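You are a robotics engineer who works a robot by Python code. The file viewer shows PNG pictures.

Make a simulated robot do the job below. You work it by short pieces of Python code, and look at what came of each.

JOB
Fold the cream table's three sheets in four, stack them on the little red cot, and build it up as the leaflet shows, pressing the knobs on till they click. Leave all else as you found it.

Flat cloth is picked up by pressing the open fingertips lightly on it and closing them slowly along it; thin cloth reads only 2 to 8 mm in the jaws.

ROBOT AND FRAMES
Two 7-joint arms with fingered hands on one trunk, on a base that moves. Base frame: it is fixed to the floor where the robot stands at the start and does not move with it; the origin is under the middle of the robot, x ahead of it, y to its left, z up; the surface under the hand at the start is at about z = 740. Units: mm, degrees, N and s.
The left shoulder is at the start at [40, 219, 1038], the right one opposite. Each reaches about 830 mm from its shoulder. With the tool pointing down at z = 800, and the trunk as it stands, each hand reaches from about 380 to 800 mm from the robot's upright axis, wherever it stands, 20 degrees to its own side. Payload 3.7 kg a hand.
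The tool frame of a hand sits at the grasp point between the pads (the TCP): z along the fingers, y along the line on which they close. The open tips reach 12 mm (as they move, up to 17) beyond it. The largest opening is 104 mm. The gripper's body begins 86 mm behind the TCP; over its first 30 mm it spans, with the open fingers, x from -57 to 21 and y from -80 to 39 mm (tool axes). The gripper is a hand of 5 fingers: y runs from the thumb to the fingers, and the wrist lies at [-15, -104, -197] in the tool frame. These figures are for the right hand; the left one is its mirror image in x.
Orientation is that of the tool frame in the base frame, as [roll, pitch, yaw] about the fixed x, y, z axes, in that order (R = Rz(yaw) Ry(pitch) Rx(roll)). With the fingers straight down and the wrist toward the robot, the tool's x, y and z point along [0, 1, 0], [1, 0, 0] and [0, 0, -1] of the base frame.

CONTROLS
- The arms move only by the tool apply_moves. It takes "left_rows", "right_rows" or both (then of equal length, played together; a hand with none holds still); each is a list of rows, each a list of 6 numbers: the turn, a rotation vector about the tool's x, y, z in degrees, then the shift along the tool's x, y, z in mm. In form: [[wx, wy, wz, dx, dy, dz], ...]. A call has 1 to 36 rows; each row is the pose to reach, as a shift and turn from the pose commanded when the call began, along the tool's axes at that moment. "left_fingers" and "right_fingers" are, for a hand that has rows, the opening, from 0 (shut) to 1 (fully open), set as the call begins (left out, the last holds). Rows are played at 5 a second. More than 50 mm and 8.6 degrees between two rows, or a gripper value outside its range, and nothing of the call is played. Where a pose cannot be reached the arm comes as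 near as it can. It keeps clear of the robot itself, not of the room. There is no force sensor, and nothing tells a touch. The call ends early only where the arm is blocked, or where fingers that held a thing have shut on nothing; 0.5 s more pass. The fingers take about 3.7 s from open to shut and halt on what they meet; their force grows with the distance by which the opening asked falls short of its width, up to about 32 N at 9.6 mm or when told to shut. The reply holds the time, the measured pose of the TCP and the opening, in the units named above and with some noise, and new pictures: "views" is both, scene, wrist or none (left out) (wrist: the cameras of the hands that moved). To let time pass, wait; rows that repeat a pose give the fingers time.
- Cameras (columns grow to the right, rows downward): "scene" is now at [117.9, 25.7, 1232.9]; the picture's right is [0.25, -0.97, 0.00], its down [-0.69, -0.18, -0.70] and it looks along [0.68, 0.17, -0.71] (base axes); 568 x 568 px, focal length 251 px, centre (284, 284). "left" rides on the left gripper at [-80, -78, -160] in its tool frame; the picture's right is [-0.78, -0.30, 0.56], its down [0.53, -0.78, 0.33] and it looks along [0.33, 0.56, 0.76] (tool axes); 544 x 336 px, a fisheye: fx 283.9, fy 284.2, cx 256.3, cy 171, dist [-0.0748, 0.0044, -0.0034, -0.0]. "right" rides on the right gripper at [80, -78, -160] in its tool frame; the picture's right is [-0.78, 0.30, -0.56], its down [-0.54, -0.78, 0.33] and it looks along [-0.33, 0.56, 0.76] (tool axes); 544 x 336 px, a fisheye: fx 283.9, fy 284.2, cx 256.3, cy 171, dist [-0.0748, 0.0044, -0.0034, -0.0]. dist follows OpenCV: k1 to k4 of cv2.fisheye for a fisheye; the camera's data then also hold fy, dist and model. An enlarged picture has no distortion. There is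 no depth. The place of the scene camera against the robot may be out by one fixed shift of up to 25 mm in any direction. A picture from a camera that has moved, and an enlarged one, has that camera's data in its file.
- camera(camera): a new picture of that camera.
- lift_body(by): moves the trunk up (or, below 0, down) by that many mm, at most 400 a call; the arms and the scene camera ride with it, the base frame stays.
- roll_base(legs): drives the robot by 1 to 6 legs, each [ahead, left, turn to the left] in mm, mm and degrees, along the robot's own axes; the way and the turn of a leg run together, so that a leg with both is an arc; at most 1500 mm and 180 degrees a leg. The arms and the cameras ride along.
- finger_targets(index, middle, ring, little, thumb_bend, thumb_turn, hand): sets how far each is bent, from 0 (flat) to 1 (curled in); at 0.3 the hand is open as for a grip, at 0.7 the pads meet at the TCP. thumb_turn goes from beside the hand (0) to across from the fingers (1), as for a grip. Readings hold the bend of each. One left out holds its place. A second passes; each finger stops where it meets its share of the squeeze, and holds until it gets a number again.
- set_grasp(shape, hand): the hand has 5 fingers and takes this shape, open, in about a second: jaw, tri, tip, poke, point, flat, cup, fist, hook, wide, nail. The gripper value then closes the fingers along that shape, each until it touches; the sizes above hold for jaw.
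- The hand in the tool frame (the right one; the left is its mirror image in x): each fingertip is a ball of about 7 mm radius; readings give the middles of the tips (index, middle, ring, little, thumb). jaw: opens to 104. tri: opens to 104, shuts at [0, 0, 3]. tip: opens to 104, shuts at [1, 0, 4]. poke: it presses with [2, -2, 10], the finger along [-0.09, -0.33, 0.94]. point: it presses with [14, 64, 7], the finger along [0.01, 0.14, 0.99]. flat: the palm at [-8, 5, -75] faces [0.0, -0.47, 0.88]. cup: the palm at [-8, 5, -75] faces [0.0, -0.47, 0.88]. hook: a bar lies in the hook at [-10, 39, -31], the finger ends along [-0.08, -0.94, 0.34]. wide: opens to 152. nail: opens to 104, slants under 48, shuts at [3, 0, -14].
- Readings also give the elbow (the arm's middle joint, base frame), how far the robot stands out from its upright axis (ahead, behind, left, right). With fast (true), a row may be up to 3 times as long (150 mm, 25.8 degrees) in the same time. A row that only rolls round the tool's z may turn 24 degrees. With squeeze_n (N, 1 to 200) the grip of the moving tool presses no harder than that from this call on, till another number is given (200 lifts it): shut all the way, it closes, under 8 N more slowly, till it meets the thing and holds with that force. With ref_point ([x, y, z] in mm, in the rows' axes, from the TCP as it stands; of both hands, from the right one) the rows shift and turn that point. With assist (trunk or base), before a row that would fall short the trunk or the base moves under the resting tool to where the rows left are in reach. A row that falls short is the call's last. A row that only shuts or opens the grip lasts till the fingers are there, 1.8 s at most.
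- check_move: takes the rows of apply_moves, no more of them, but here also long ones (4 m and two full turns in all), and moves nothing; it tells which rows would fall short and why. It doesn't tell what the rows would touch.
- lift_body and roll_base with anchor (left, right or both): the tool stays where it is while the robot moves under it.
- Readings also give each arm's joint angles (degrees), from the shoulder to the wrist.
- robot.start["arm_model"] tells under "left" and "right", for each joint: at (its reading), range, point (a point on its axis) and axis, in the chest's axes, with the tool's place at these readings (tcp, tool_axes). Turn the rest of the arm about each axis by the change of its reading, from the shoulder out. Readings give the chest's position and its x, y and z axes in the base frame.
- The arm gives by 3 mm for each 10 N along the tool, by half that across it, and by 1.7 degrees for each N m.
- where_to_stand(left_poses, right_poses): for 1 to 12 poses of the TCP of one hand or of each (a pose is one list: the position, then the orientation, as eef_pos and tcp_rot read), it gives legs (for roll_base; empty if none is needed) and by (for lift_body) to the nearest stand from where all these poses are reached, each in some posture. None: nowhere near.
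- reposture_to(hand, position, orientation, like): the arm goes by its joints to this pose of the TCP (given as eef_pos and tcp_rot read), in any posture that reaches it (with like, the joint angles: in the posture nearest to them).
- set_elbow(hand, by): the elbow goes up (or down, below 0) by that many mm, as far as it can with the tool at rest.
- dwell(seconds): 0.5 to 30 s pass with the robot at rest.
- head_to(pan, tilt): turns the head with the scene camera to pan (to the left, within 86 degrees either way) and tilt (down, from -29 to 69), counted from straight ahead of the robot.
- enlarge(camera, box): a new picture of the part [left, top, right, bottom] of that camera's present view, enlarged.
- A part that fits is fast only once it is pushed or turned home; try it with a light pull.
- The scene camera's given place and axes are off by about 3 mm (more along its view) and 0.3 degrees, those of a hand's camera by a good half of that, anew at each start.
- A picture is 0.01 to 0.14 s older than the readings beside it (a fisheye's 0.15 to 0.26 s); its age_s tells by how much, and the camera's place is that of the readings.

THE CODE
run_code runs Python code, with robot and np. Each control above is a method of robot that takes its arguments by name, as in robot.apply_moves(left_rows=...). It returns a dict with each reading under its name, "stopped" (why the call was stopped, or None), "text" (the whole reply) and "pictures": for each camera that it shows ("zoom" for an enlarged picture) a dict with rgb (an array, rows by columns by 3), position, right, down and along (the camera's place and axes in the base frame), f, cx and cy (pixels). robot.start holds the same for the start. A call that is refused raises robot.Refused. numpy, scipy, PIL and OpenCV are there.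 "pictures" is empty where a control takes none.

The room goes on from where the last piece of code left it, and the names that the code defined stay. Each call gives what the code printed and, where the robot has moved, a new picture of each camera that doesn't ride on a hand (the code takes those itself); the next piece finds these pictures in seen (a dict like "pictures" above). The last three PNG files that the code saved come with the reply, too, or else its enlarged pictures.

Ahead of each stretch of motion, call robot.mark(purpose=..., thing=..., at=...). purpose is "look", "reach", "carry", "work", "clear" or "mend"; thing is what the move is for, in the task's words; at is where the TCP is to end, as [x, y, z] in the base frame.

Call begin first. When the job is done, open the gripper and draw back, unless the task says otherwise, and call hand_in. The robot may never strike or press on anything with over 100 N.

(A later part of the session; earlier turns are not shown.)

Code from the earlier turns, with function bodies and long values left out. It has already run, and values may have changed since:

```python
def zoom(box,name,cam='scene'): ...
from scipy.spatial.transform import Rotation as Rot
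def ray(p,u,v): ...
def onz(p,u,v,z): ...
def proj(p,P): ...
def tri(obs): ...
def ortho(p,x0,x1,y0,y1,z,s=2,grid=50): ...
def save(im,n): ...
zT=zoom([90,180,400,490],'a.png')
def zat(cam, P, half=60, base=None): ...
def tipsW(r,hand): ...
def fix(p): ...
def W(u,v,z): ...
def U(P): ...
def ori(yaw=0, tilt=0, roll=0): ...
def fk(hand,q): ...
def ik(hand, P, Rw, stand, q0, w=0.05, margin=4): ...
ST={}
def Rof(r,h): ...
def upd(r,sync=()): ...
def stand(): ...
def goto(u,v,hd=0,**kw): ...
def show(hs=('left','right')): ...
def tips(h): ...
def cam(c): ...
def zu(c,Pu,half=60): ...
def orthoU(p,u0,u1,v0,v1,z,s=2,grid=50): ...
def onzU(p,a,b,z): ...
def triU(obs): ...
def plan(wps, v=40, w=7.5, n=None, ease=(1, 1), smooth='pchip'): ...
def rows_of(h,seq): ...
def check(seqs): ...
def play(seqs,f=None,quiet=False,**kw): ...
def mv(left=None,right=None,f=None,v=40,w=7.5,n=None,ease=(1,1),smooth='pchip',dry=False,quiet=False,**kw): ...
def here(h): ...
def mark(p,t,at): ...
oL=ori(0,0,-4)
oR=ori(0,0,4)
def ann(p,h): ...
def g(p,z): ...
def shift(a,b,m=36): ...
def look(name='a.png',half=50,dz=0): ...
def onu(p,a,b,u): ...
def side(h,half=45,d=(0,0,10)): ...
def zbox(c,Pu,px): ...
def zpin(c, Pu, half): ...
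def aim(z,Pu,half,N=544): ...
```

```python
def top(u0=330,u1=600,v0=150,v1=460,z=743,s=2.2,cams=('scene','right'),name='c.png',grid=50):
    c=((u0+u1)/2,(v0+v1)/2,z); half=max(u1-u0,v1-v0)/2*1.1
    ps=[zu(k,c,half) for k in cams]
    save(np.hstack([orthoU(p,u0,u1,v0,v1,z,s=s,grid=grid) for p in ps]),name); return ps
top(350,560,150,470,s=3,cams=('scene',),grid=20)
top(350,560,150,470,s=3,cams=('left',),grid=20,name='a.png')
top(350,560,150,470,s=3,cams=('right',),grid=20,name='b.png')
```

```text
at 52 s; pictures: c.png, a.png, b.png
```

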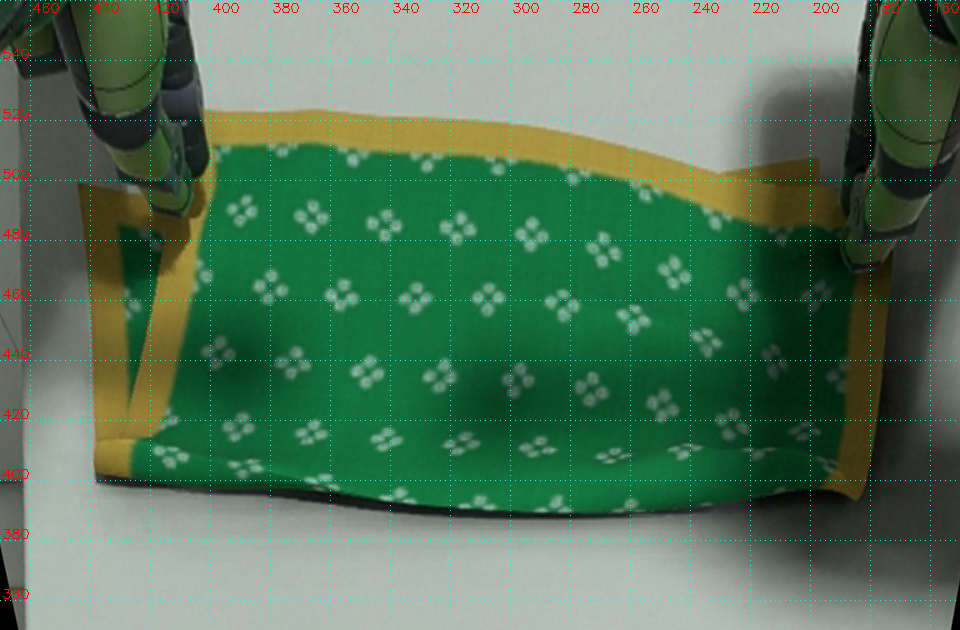

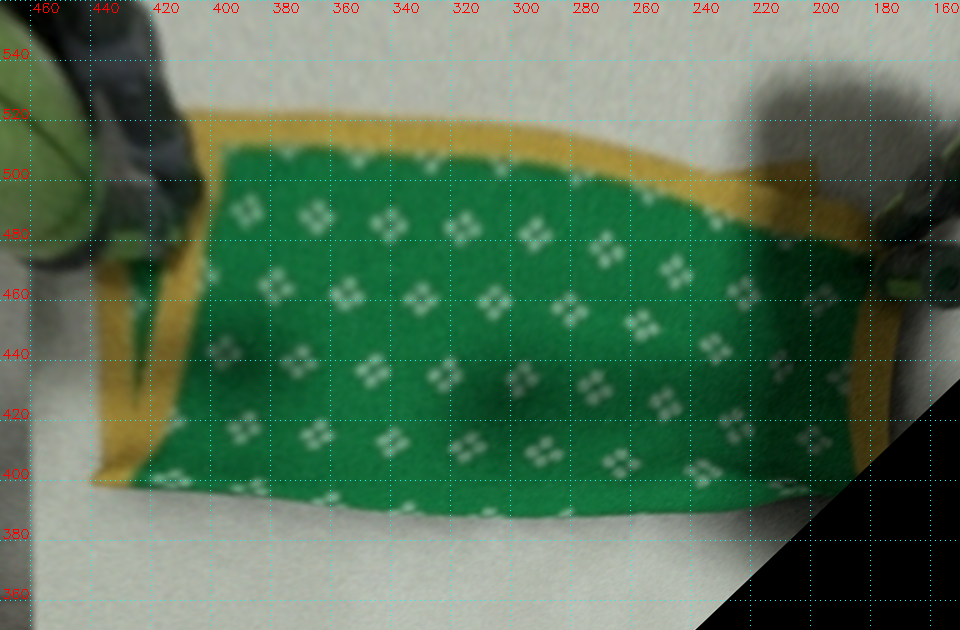

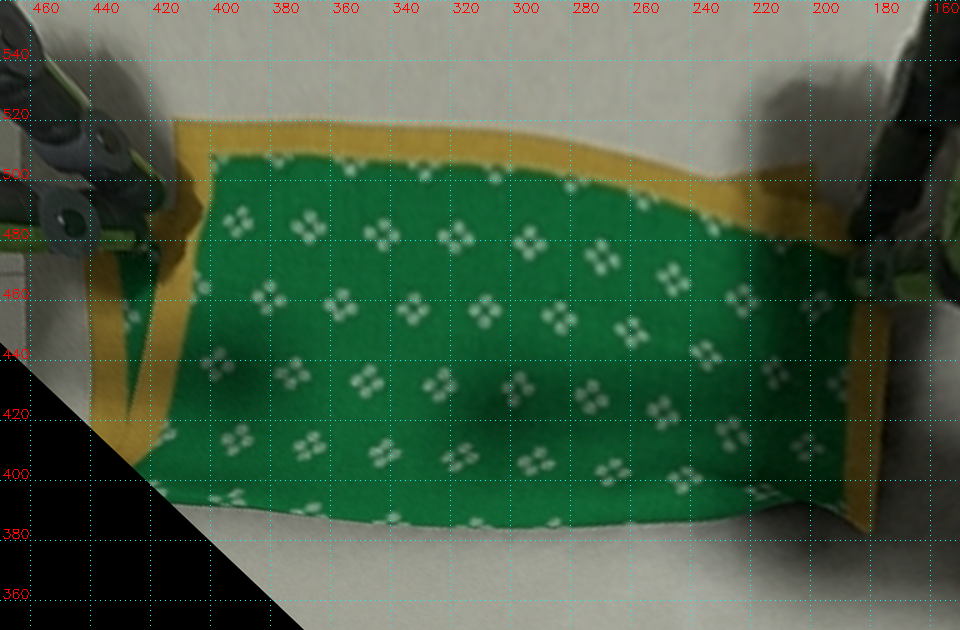

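```python
mark('mend','green sheet',(508,437,750))
r=mv([((510,404,765),oL),((518,403,757),oL),((518,403,748.3),oL)],None,v=12,quiet=True)
r=mv([((509,437,748.3),oL)],[((485,210,760),oR)],v=7)
top(350,560,150,470,s=3,cams=('scene',),grid=20)
top(350,560,150,470,s=3,cams=('right',),grid=20,name='b.png')
```

```text
left tcp [508.1 435.6 750.7] err [-0.9 -1.4  2.4] 0.2 w 0.0 q [ 48.  34. -52. 106.  31. -83.  54.] elb [228. 686. 864.]
right tcp [484.3 208.2 761.6] err [-0.7 -1.8  1.6] 0.2 w 0.0 q [  68.   37.  -78.  111. -141.   80. -106.] elb [265. -90. 940.]
t 56.5 stopped None chest [ -19.8  303.6 1037. ]
at 57 s; pictures: scene, c.png, b.png
```

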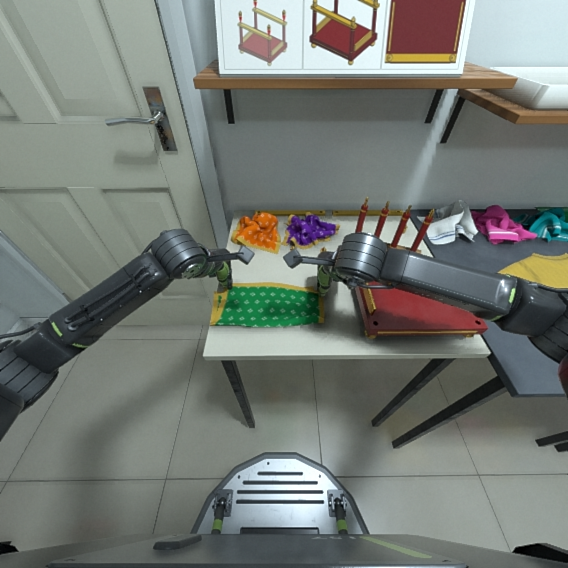

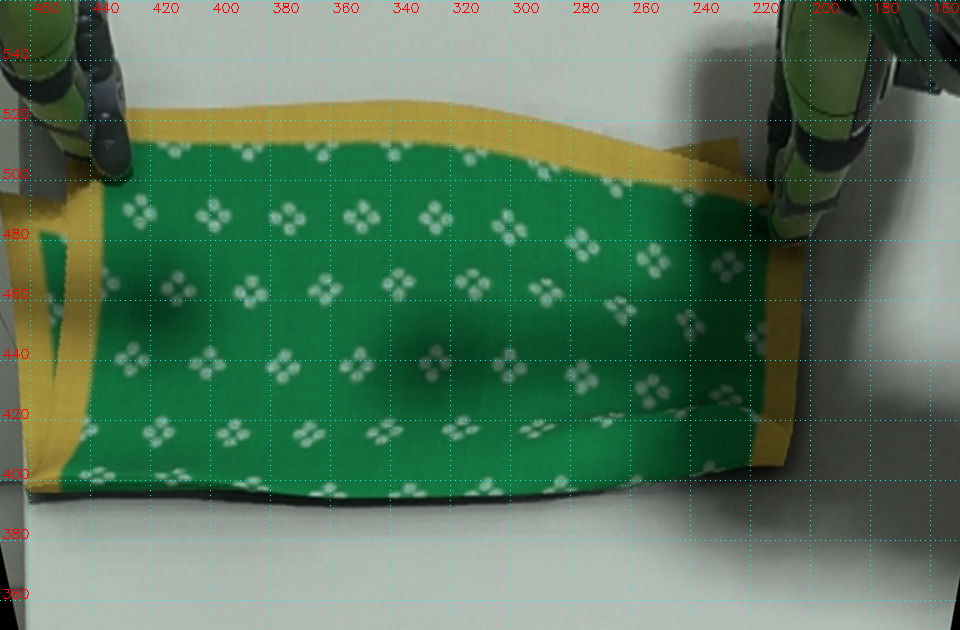

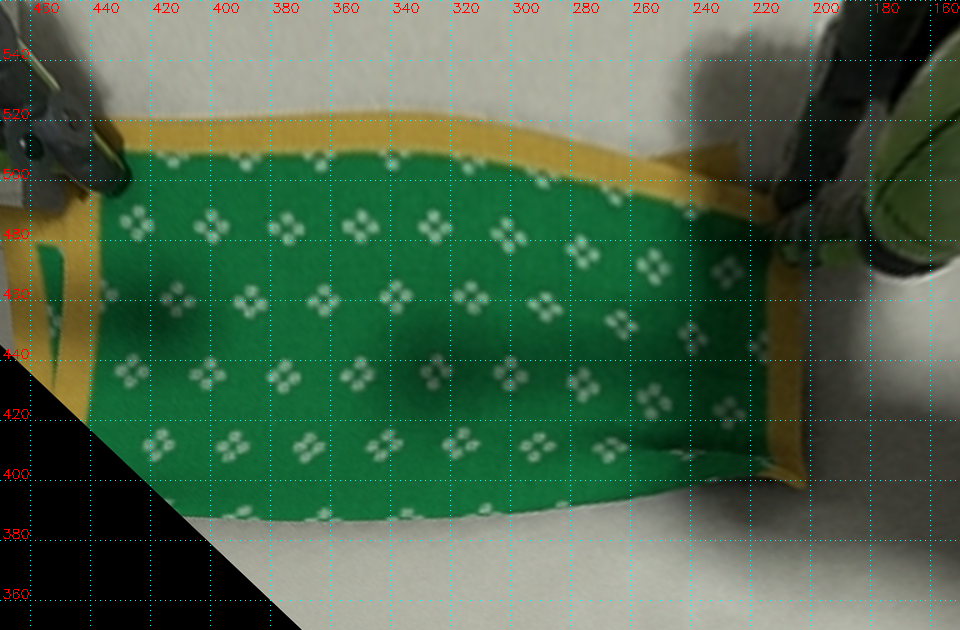

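```python
def tik(h,Pu,R,q0=None,st=None):
    q,e,a=ik(h,W(*Pu),R,st or stand(),ST[h+'_joint angles'] if q0 is None else q0)
    s=st or stand(); t,_,pts=fk(h,q); Rc=Rot.from_euler('z',s[2],degrees=True)
    print(h,np.round(Pu),q.round(),round(e,1),round(a,1),'elbow',(Rc.apply(pts[3])+[s[0],s[1],s[3]]).round()); return q
for y in (-45,-70,-90): tik('left',(511,414,752),ori(y))
for y in (45,70,90): tik('right',(450,330,752),ori(y))
mv([((508,437,775),oL),((511,414,785),ori(-88))],None,dry=True)
top(440,560,350,480,s=5,cams=('left','right'),grid=10)
```

```text
left [511 414 752] [ 51.  34. -50.  96.  59. -69.   0.] 0.0 0.0 elbow [236. 688. 877.]
left [511 414 752] [ 50.  28. -41.  84.  72. -78. -35.] 0.1 0.0 elbow [247. 661. 868.]
left [511 414 752] [ 53.  22. -37.  72.  77. -90. -59.] 0.1 0.0 elbow [266. 631. 872.]
right [450 330 752] [  70.   25.  -83.  103. -128.   62. -144.] 0.0 0.0 elbow [298. -34. 941.]
right [450 330 752] [ 103.   19. -125.   98.  -91.   22. -168.] 7.3 2.3 elbow [ 319.   -5. 1096.]
right [450 330 752] [ 111.   10. -143.   92. -160.  -17. -104.] 17.9 8.0 elbow [ 318.   41. 1136.]
15 rows
every row is in reach
left fingertips at the last pose, as now bent (base frame): [[455.0, 472.0, 784.0], [468.0, 471.0, 844.0], [483.0, 476.0, 852.0], [495.0, 480.0, 856.0], [466.0, 466.0, 785.0]]
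at 60 s; pictures: scene, c.png
```

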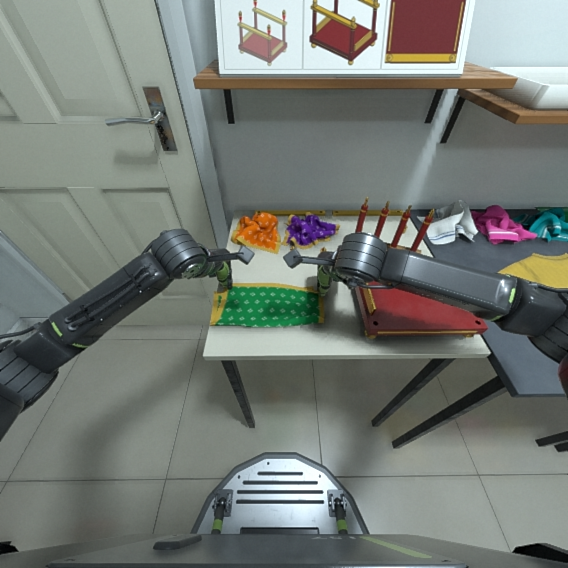

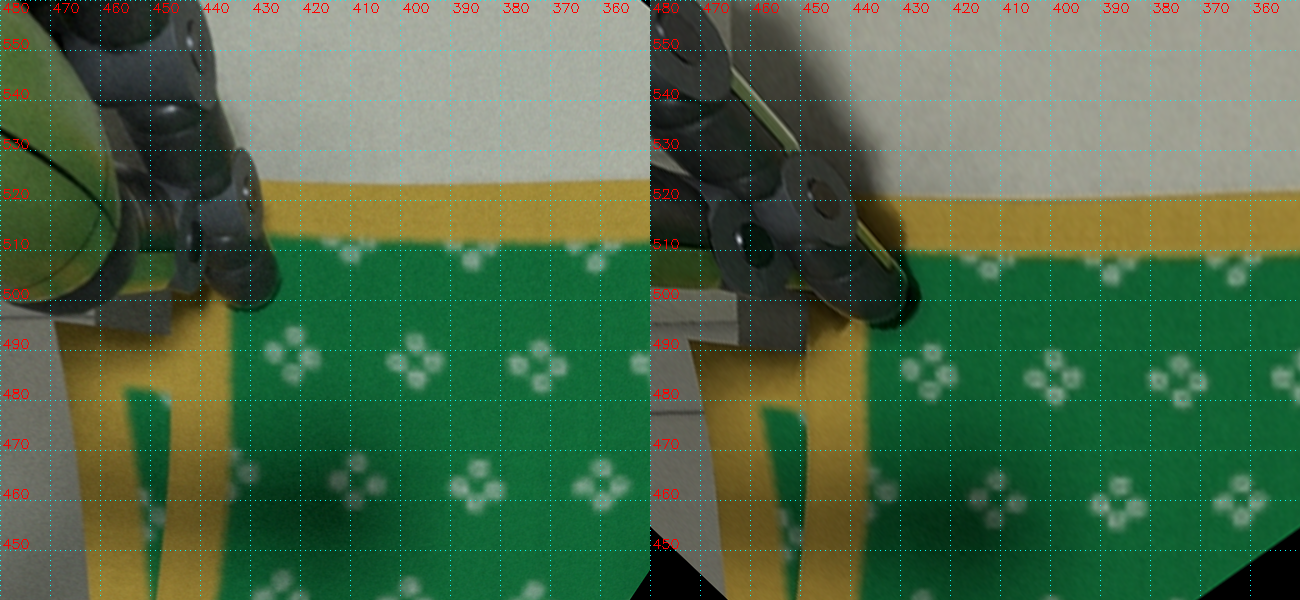

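```python
mark('mend','green sheet',(511,413,765))
r=mv([((509,437,778),oL)],None,v=20,quiet=True)
r=upd(robot.set_grasp(shape='tri',hand='left')); print(r['left_fingertips'])
oS=ori(-88)
r=mv([((511,420,780),ori(-60)),((511,413,764),oS)],None,f=46)
print(ST['left_fingertips']);print(tips('left').round(1))
top(440,560,350,480,s=5,cams=('left','right'),grid=10)
save(np.hstack([zpin('right',here('left'),55)['rgb'],zu('left',here('left'),50)['rgb']]),'a.png')
```

```text
[[-9.5, 50.7, 5.1], [9.0, 56.8, 5.3], [24.9, -6.9, -56.7], [36.7, -9.4, -63.6], [1.8, -55.2, 2.5]]
left tcp [510.  411.7 765.1] err [-1.  -1.3  1.1] 0.1 w 45.5 q [ 60.  29. -51.  76.  88. -81. -53.] elb [272. 662. 906.]
t 65.3 stopped None chest [ -19.2  303.8 1037. ]
[[-8.8, 30.0, 3.5], [8.5, 30.2, 4.7], [24.9, -6.9, -55.5], [36.8, -8.2, -62.3], [-0.7, -30.8, 2.9]]
[[502.2 381.4 761.7]
 [519.5 381.8 760.4]
 [534.7 419.6 820.5]
 [546.6 421.3 827.3]
 [508.2 442.5 762.1]]
at 66 s; pictures: scene, c.png, a.png
```

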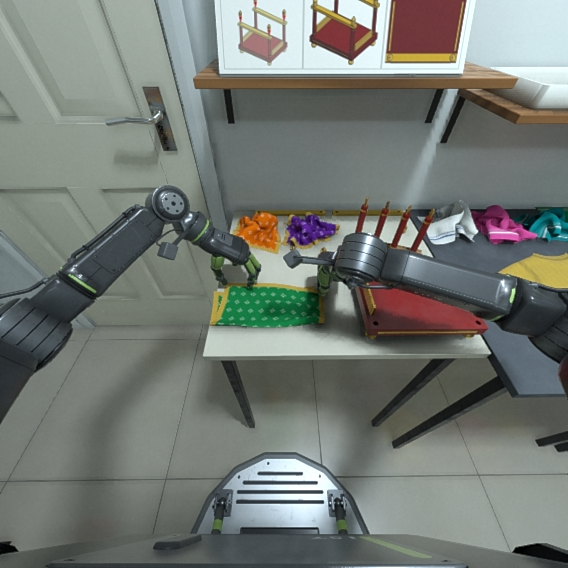

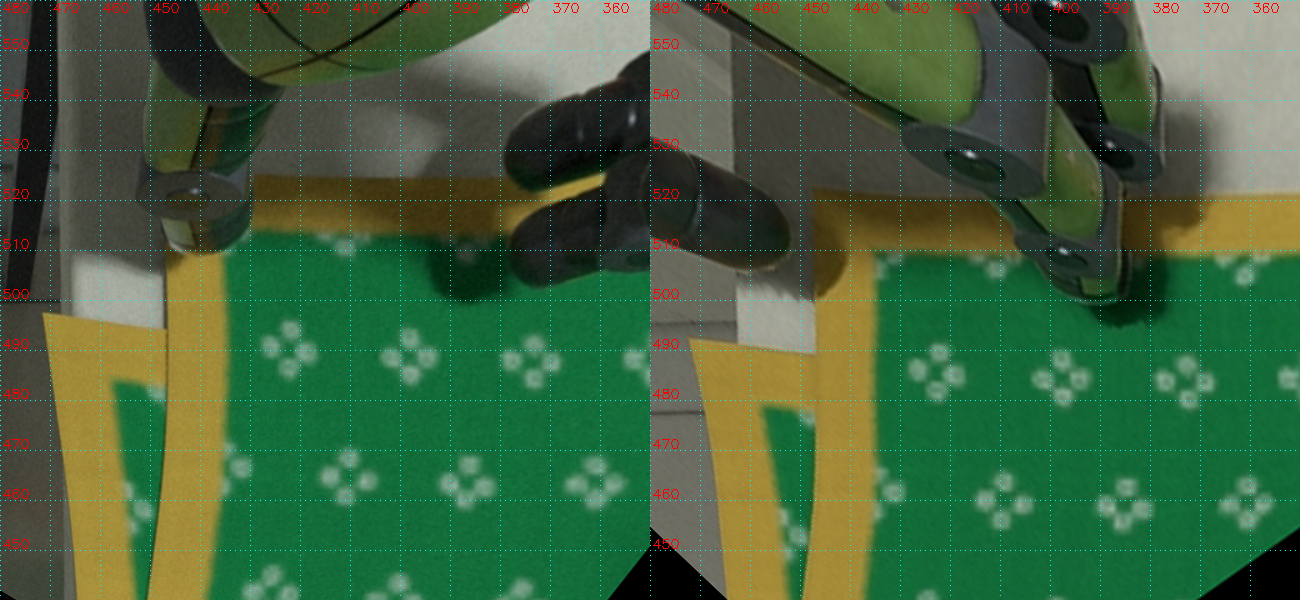

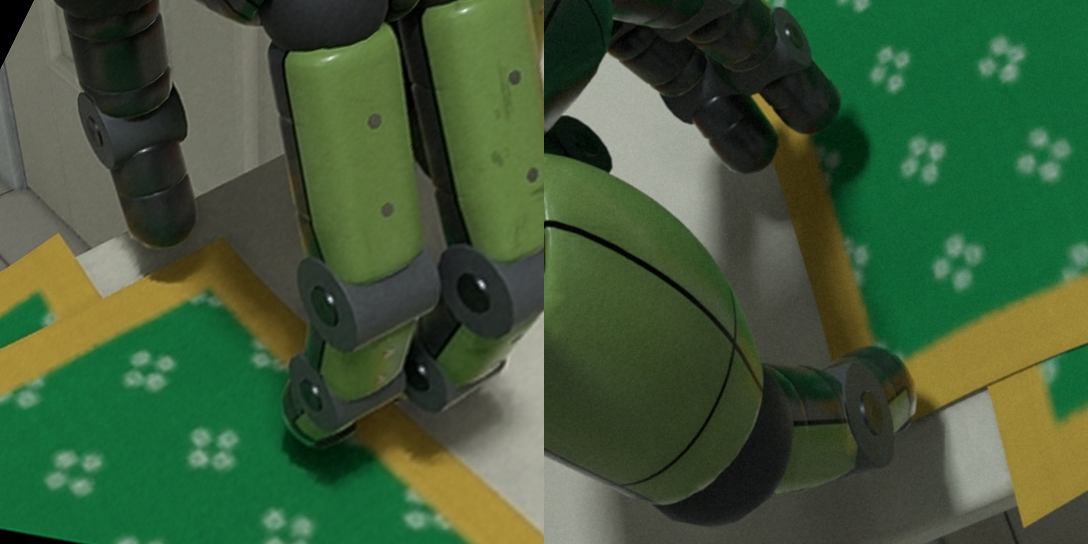

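```python
mark('mend','green sheet',(512,410,750))
r=mv([((512,410,747.5),oS)],None,v=10)
print(tips('left')[[0,1,4]].round(1))
r=mv([((512,410,747.5),oS)],None,n=1,f=0,squeeze_n=10)
print(tips('left')[[0,1,4]].round(1))
save(np.hstack([zpin('scene',here('left'),45)['rgb'],zu('left',here('left'),40)['rgb']]),'a.png')
top(350,560,150,480,s=3,cams=('scene',),grid=20)
```

```text
left tcp [511.2 408.8 752.6] err [-0.8 -1.2  5.1] 0.2 w 46.0 q [ 59.  28. -52.  74.  87. -80. -54.] elb [270. 659. 901.]
t 67.2 stopped None chest [ -20.3  303.7 1037.1]
[[503.5 379.8 748.2]
 [521.  379.9 748.8]
 [509.8 440.6 749.9]]
left tcp [511.9 407.1 752.8] err [-0.1 -2.9  5.3] 0.4 w 2.8 q [ 59.  28. -52.  74.  87. -80. -54.] elb [270. 658. 901.]
t 70.7 stopped None chest [ -19.9  303.6 1037.1]
[[504.4 395.2 749.9]
 [520.8 399.2 748.9]
 [511.1 410.3 750.7]]
at 71 s; pictures: scene, a.png, c.png
```

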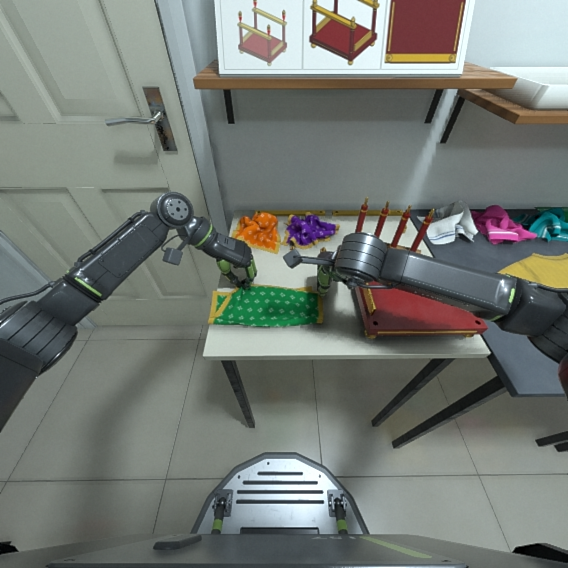

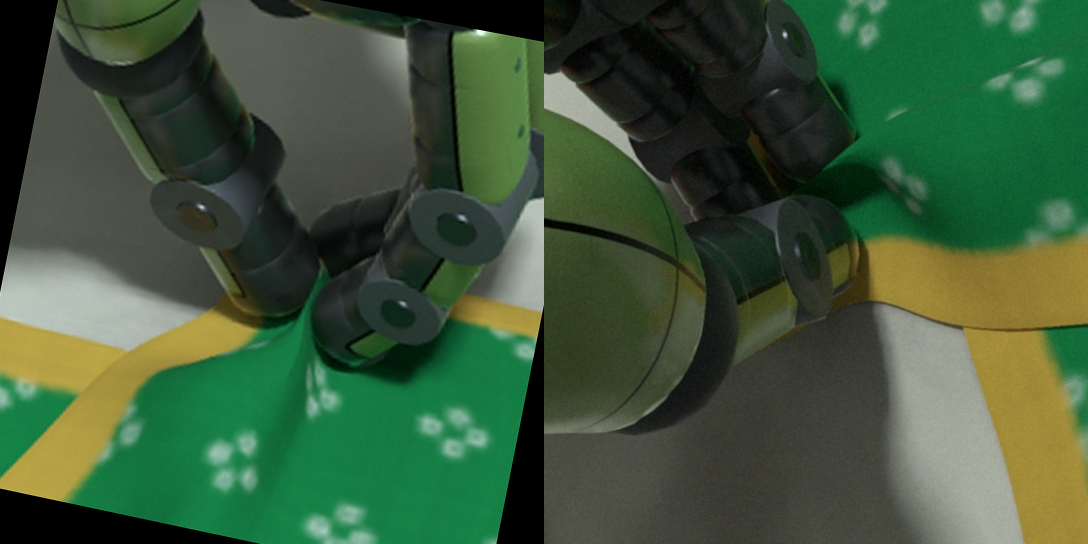

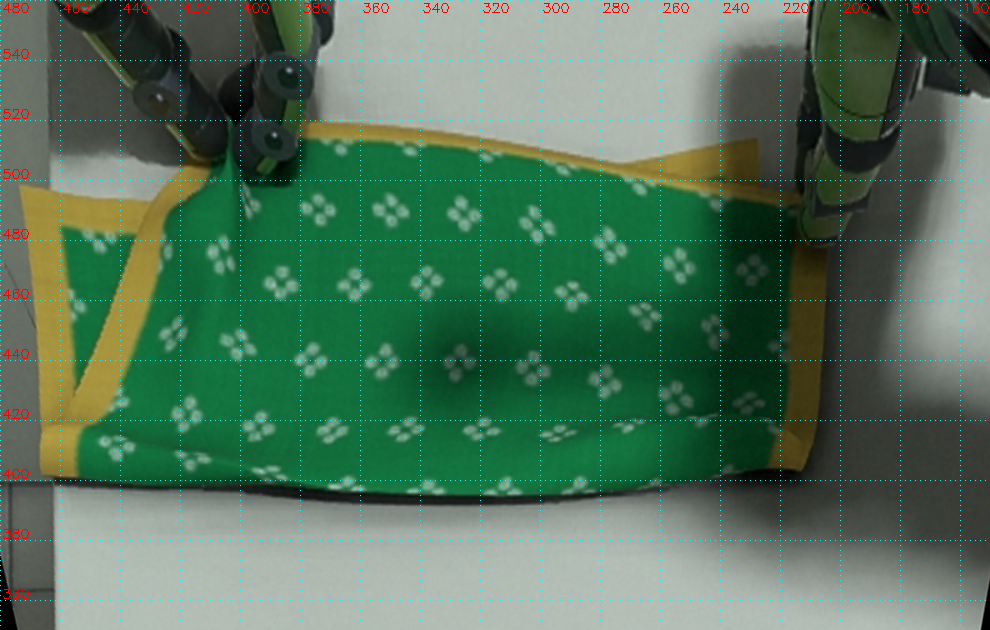

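```python
mark('mend','green sheet',(398,422,846))
r=mv([((495,407,775),oS),((398,422,846),oS)],[((474,214,778),oR),((408,230,832),oR)],v=16)
top(330,560,150,490,s=3,cams=('scene',),grid=20)
top(330,560,150,490,s=3,cams=('right',),grid=20,name='b.png')
save(np.hstack([zu('left',(420,380,780),110)['rgb'],zu('right',(420,330,780),110)['rgb']]),'a.png')
```

```text
left tcp [397.3 420.8 847.7] err [-0.7 -1.2  1.7] 0.1 w 1.8 q [ 59.  43. -47. 109.  93. -84. -31.] elb [233. 727. 924.]
right tcp [407.  228.4 833.2] err [-1.  -1.6  1.2] 0.3 w 0.0 q [  72.   36.  -73.  128. -135.   97.  -97.] elb [276. -86. 962.]
t 74.5 stopped None chest [ -19.9  304.2 1038. ]
at 76 s; pictures: scene, c.png, b.png, a.png
```

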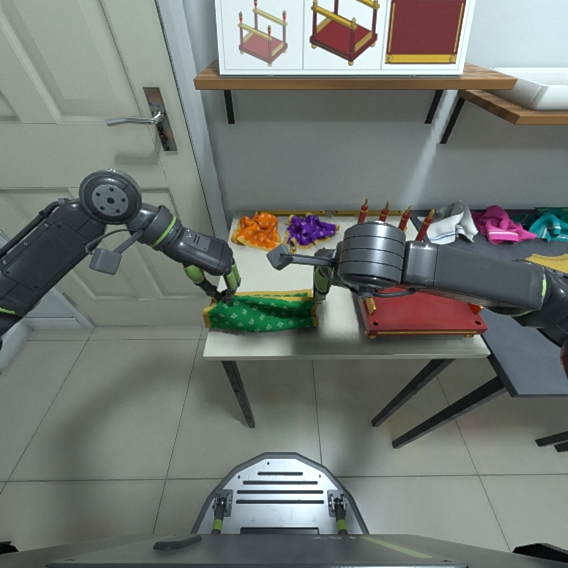

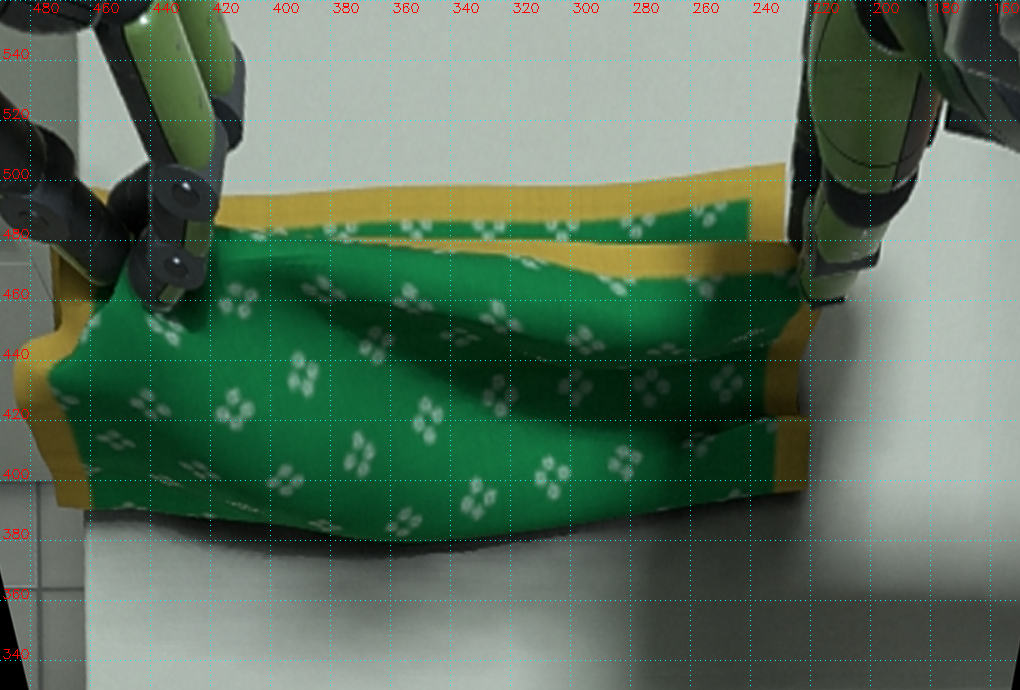

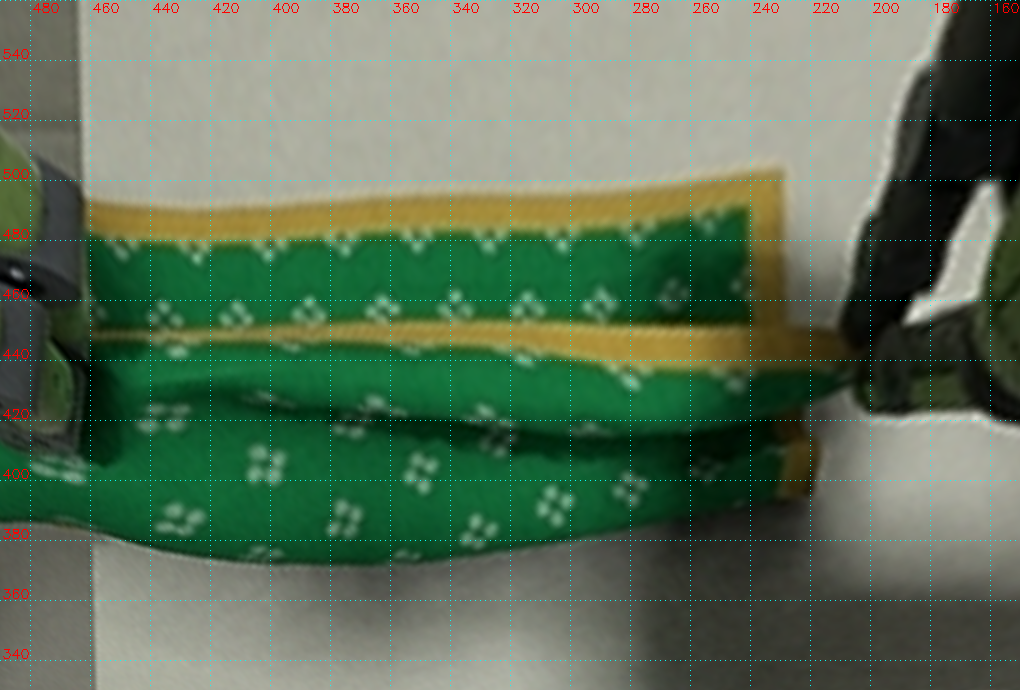

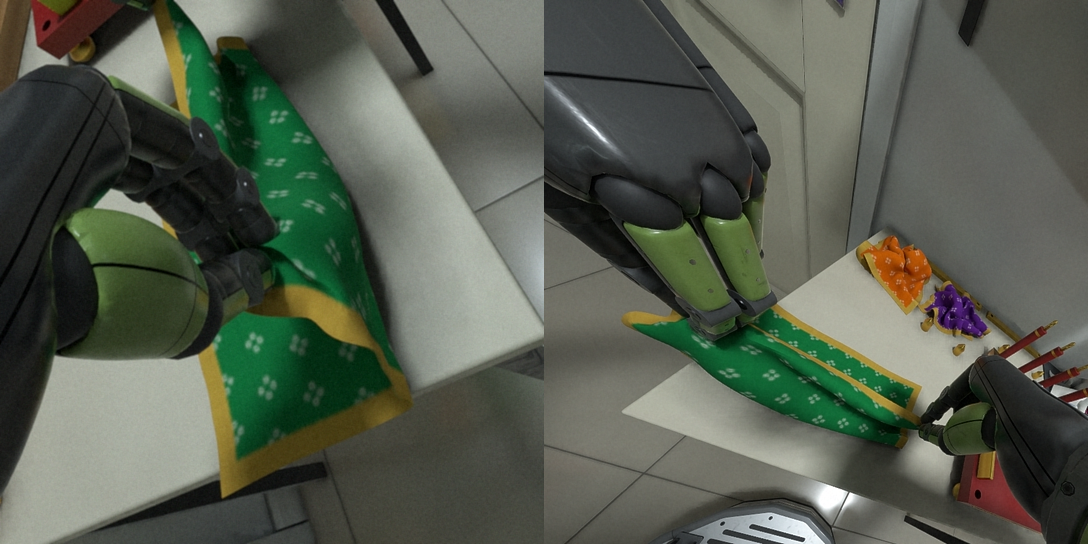

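```python
mark('mend','green sheet',(485,435,760))
r=mv([((400,428,864),oS),((425,431,846),oS),((470,435,790),oS),((485,435,761),oS)],[((402,236,862),oR),((427,238,842),oR),((470,240,788),oR),((483,240,763),oR)],v=16)
top(330,560,170,500,s=3,cams=('scene',),grid=20)
top(330,560,170,500,s=3,cams=('right',),grid=20,name='b.png')
look(half=60)
```

```text
left tcp [484.1 433.5 762.2] err [-0.9 -1.5  1.2] 0.1 w 1.8 q [ 56.  34. -50.  84.  89. -81. -51.] elb [250. 690. 900.]
right tcp [482.  239.4 764.3] err [-1.  -0.6  1.3] 0.4 w 0.0 q [  68.   32.  -78.  109. -142.   82. -104.] elb [279. -67. 937.]
t 79.8 stopped None chest [ -19.3  304.3 1038.1]
at 80 s; pictures: scene, c.png, b.png, a.png
```

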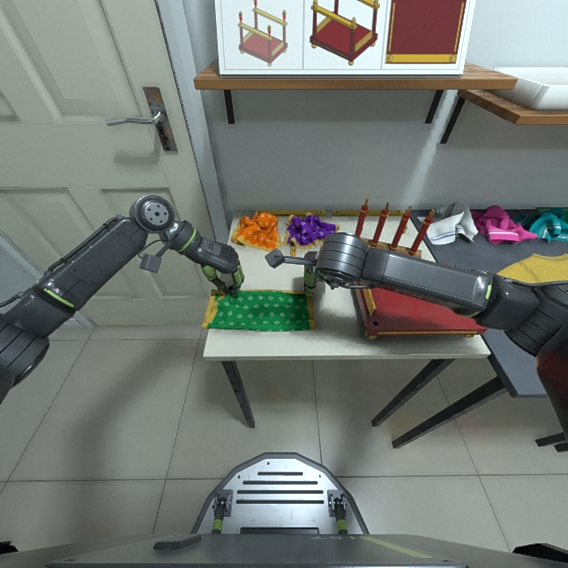

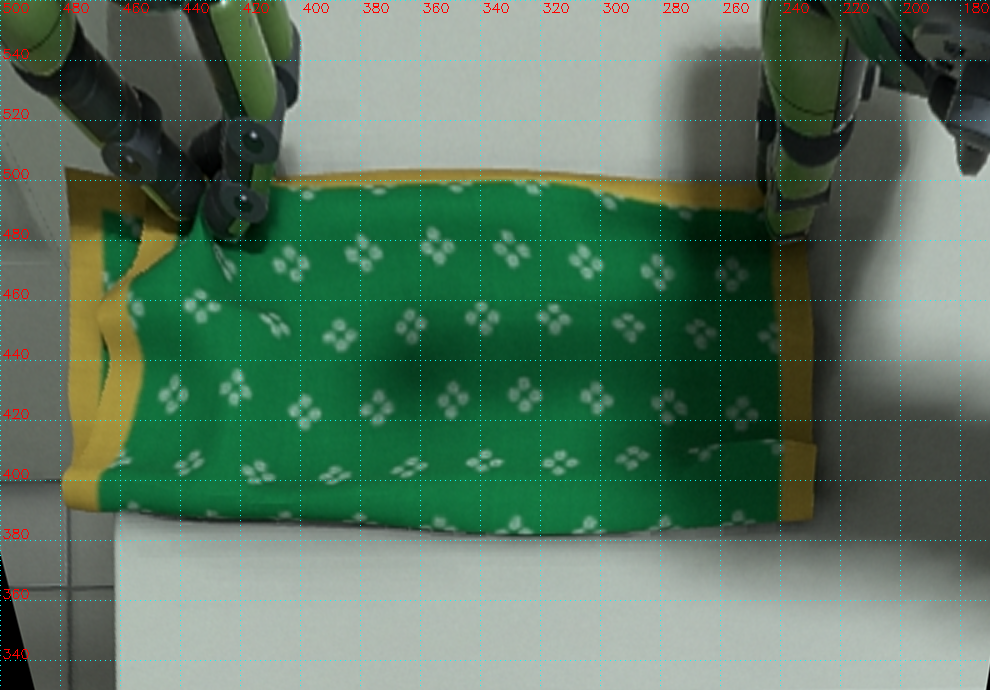

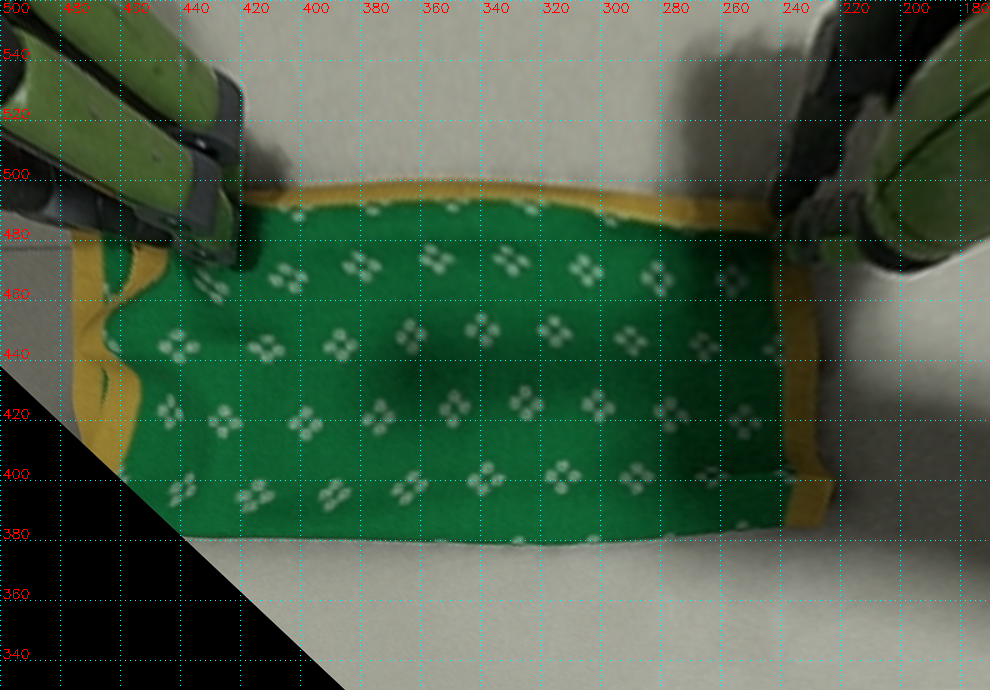

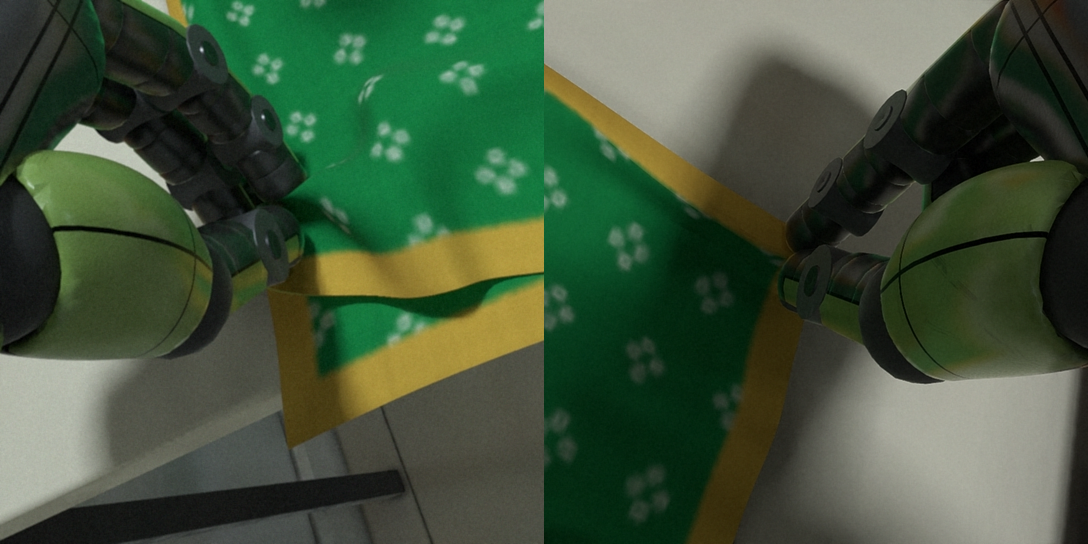

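```python
mark('clear','green sheet',(485,430,800))
r=mv([((485,437,761),oS)],[((483,240,763),oR)],n=1,f={'left':40,'right':26},quiet=True)
r=mv([((487,437,780),oS),((480,425,805),oS)],[((486,239,785),oR),((490,205,830),oR)],v=25)
top(330,560,170,500,s=3,cams=('scene',),grid=20)
save(np.hstack([zu('left',(440,400,745),90)['rgb'],zu('right',(440,300,745),90)['rgb']]),'a.png')
```

```text
left tcp [479.2 423.1 806.1] err [-0.8 -1.9  1.1] 0.2 w 41.4 q [ 61.  34. -50.  87.  91. -83. -46.] elb [260. 691. 918.]
right tcp [490.  204.  831.4] err [-0.  -1.   1.4] 0.4 w 24.6 q [  74.   37.  -72.  112. -133.   86. -110.] elb [274. -92. 969.]
t 82.1 stopped None chest [ -19.4  304.  1037.6]
at 82 s; pictures: scene, c.png, a.png
```

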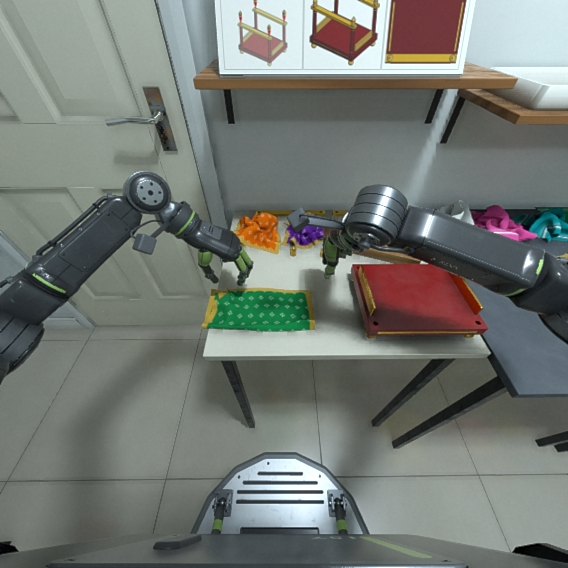

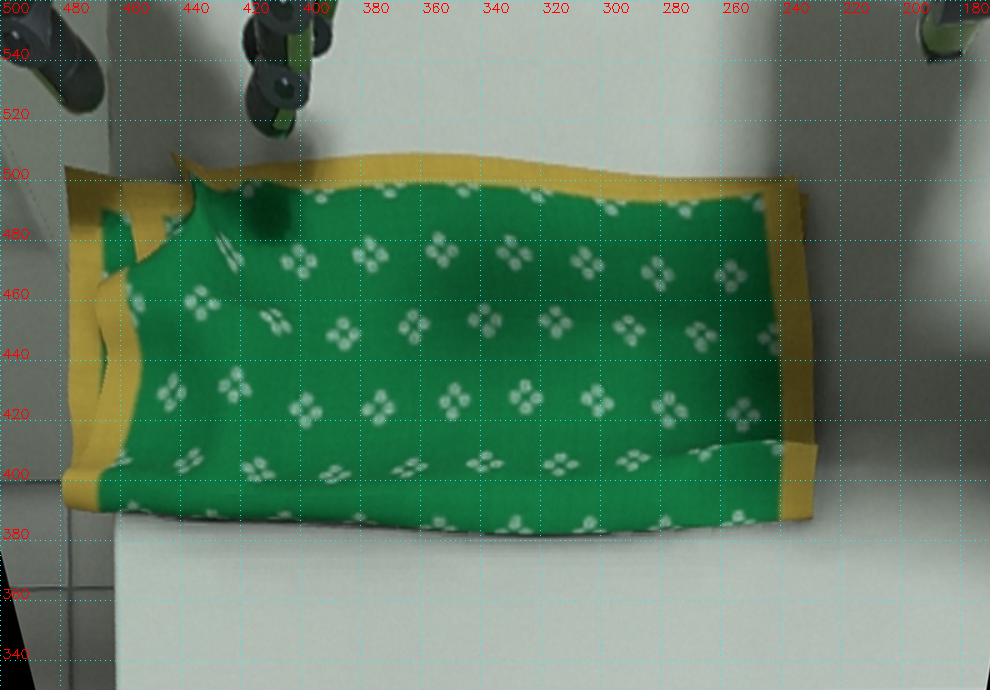

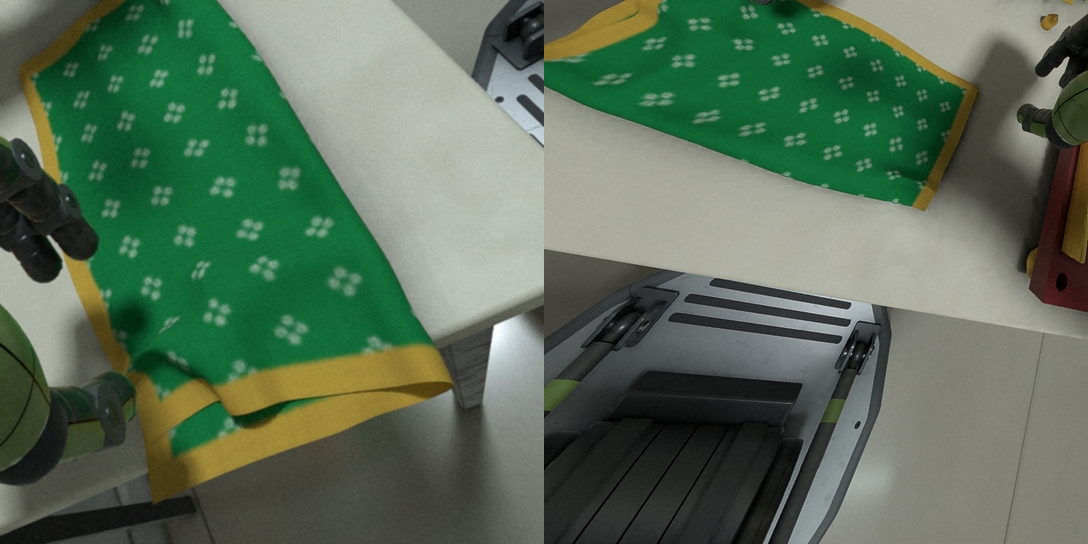

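```python
HP=np.array([[0,0,11],[6,59,10],[0,-60,10],[24,45,-60],[-58,45,-60],[-58,0,-129],[24,0,-129],[80,-78,-160],[102,-85,-170],[-15,-104,-197]],float)
def handpts(h,q,st=None):
    s=st or stand(); t,R,pts=fk(h,q); P=HP.copy()
    if h=='left': P[:,0]*=-1
    Rc=Rot.from_euler('z',s[2],degrees=True); c=np.array([s[0],s[1],s[3]])
    return Rc.apply(P@R.T+t)+c, Rc.apply(pts)+c
def sweep(h,qa,qb,n=11):
    for a in np.linspace(0,1,n):
        q=np.array(qa)*(1-a)+np.array(qb)*a; P,J=handpts(h,q)
        print(round(a,1),'tip',P[0].round(),'min',P.min(0).round(),'max',P.max(0).round())
qa=ST['right_joint angles']
qb=tik('right',(400,255,830),ori(90),q0=[60,35,-55,95,88,-81,-45])
sweep('right',qa,qb)
qb=tik('right',(420,200,880),ori(90),q0=[60,35,-55,95,88,-81,-45])
sweep('right',qa,qb)
print(handpts('left',ST['left_joint angles'])[0].round())
```

```text
right [400 255 830] [ 61.  33. -54. 106.  88. -81. -27.] 0.0 0.0 elbow [266. -77. 917.]
0.0 tip [489. 205. 824.] min [385. 137. 824.] max [ 548.  293. 1029.]
0.1 tip [429. 303. 841.] min [372. 173. 830.] max [ 493.  315. 1063.]
0.2 tip [380. 373. 913.] min [331. 172. 872.] max [ 459.  392. 1103.]
0.3 tip [ 373.  401. 1014.] min [337. 170. 929.] max [ 468.  429. 1111.]
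0.4 tip [ 416.  389. 1101.] min [384. 168. 989.] max [ 507.  426. 1140.]
0.5 tip [ 493.  351. 1137.] min [ 394.  162. 1019.] max [ 520.  397. 1170.]
0.6 tip [ 569.  307. 1108.] min [403. 158. 956.] max [ 571.  361. 1128.]
0.7 tip [ 608.  277. 1025.] min [406. 161. 915.] max [ 610.  334. 1068.]
0.8 tip [587. 265. 924.] min [381. 158. 913.] max [ 587.  324. 1039.]
0.9 tip [510. 263. 847.] min [326. 154. 845.] max [ 525.  323. 1028.]
1.0 tip [400. 255. 819.] min [298. 151. 819.] max [ 458.  314. 1027.]
right [420 200 880] [ 66.  39. -50. 101.  97. -87. -33.] 0.0 0.0 elbow [ 261. -102.  947.]
0.0 tip [489. 205. 824.] min [385. 137. 824.] max [ 548.  293. 1029.]
0.1 tip [433. 300. 848.] min [376. 168. 837.] max [ 497.  312. 1070.]
0.2 tip [392. 367. 930.] min [342. 162. 887.] max [ 469.  386. 1117.]
0.3 tip [ 394.  388. 1040.] min [355. 155. 953.] max [ 476.  415. 1130.]
0.4 tip [ 445.  363. 1133.] min [ 407.  148. 1015.] max [ 517.  399. 1170.]
0.5 tip [ 526.  308. 1171.] min [ 412.  122. 1046.] max [ 545.  354. 1201.]
0.6 tip [ 602.  250. 1139.] min [417. 114. 986.] max [ 612.  303. 1159.]
0.7 tip [ 638.  211. 1054.] min [422. 122. 950.] max [ 642.  269. 1098.]
0.8 tip [612. 199. 956.] min [398. 115. 950.] max [ 614.  258. 1073.]
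0.9 tip [531. 203. 887.] min [345. 106. 885.] max [ 549.  262. 1073.]
1.0 tip [420. 200. 869.] min [318.  96. 869.] max [ 478.  259. 1077.]
[[ 478.  423.  798.]
 [ 474.  364.  799.]
 [ 476.  483.  799.]
 [ 456.  377.  869.]
 [ 537.  380.  869.]
 [ 535.  425.  938.]
 [ 453.  422.  938.]
 [ 394.  497.  969.]
 [ 372.  504.  978.]
 [ 488.  527. 1006.]]
at 82 s; pictures: none, as the robot has not moved
```

```python
def scan(st,poses,q0s=None,verbose=False):
    worst=0; out=[]
    for h,seq in poses.items():
        q=np.array((q0s or {}).get(h,ST[h+'_joint angles']),float); w=0
        for P,R in seq:
            q,e,a=ik(h,W(*P),R,st,q,w=0.08,margin=7); w=max(w,e+3*a)
            if verbose:
                J=handpts(h,q,st)[1]; print(h,P,q.round(),round(e,1),round(a,1),'elb',J[3].round())
        out.append(round(w,1))
    return out
path=[(263,752),(230,1060),(-40,1060),(70,930),(-20,810)]
for yr in (70,85):
  poses={'right':[((400,v,z),ori(yr)) for v,z in path],'left':[((492,v,z),ori(-90)) for v,z in path]}
  for cz in (1037,1150):
    for sv in (60,150,304):
      print(yr,cz,sv,[ (hd,scan((-20,sv,hd,cz),poses)) for hd in (0,15,30)])
zc=zu('scene',(450,10,788),150); save(orthoU(zc,340,580,-130,150,788,s=3.5,grid=20),'a.png')
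save(orthoU(fix(zT),340,580,-130,150,788,s=3.5,grid=20),'b.png')
```

```text
70 1037 60 [(0, [np.float64(57.5), np.float64(0.1)]), (15, [np.float64(23.0), np.float64(32.4)]), (30, [np.float64(4.3), np.float64(107.5)])]
70 1037 150 [(0, [np.float64(97.4), np.float64(13.1)]), (15, [np.float64(71.7), np.float64(85.5)]), (30, [np.float64(108.1), np.float64(164.3)])]
70 1037 304 [(0, [np.float64(195.2), np.float64(120.7)]), (15, [np.float64(182.8), np.float64(202.5)]), (30, [np.float64(236.3), np.float64(283.9)])]
70 1150 60 [(0, [np.float64(63.0), np.float64(0.1)]), (15, [np.float64(41.9), np.float64(11.0)]), (30, [np.float64(26.2), np.float64(94.1)])]
70 1150 150 [(0, [np.float64(112.1), np.float64(0.3)]), (15, [np.float64(90.0), np.float64(69.3)]), (30, [np.float64(92.6), np.float64(156.1)])]
70 1150 304 [(0, [np.float64(209.9), np.float64(104.7)]), (15, [np.float64(199.1), np.float64(193.8)]), (30, [np.float64(207.1), np.float64(283.0)])]
85 1037 60 [(0, [np.float64(116.2), np.float64(0.1)]), (15, [np.float64(79.6), np.float64(32.4)]), (30, [np.float64(82.2), np.float64(107.5)])]
85 1037 150 [(0, [np.float64(154.6), np.float64(13.1)]), (15, [np.float64(125.0), np.float64(85.5)]), (30, [np.float64(177.6), np.float64(164.3)])]
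85 1037 304 [(0, [np.float64(250.4), np.float64(120.7)]), (15, [np.float64(274.1), np.float64(202.5)]), (30, [np.float64(284.5), np.float64(283.9)])]
85 1150 60 [(0, [np.float64(126.8), np.float64(0.1)]), (15, [np.float64(98.0), np.float64(11.0)]), (30, [np.float64(77.0), np.float64(94.1)])]
85 1150 150 [(0, [np.float64(170.3), np.float64(0.3)]), (15, [np.float64(142.9), np.float64(69.3)]), (30, [np.float64(131.6), np.float64(156.1)])]
85 1150 304 [(0, [np.float64(265.2), np.float64(104.7)]), (15, [np.float64(250.2), np.float64(193.8)]), (30, [np.float64(253.0), np.float64(283.0)])]
at 82 s; pictures: a.png, b.png
```

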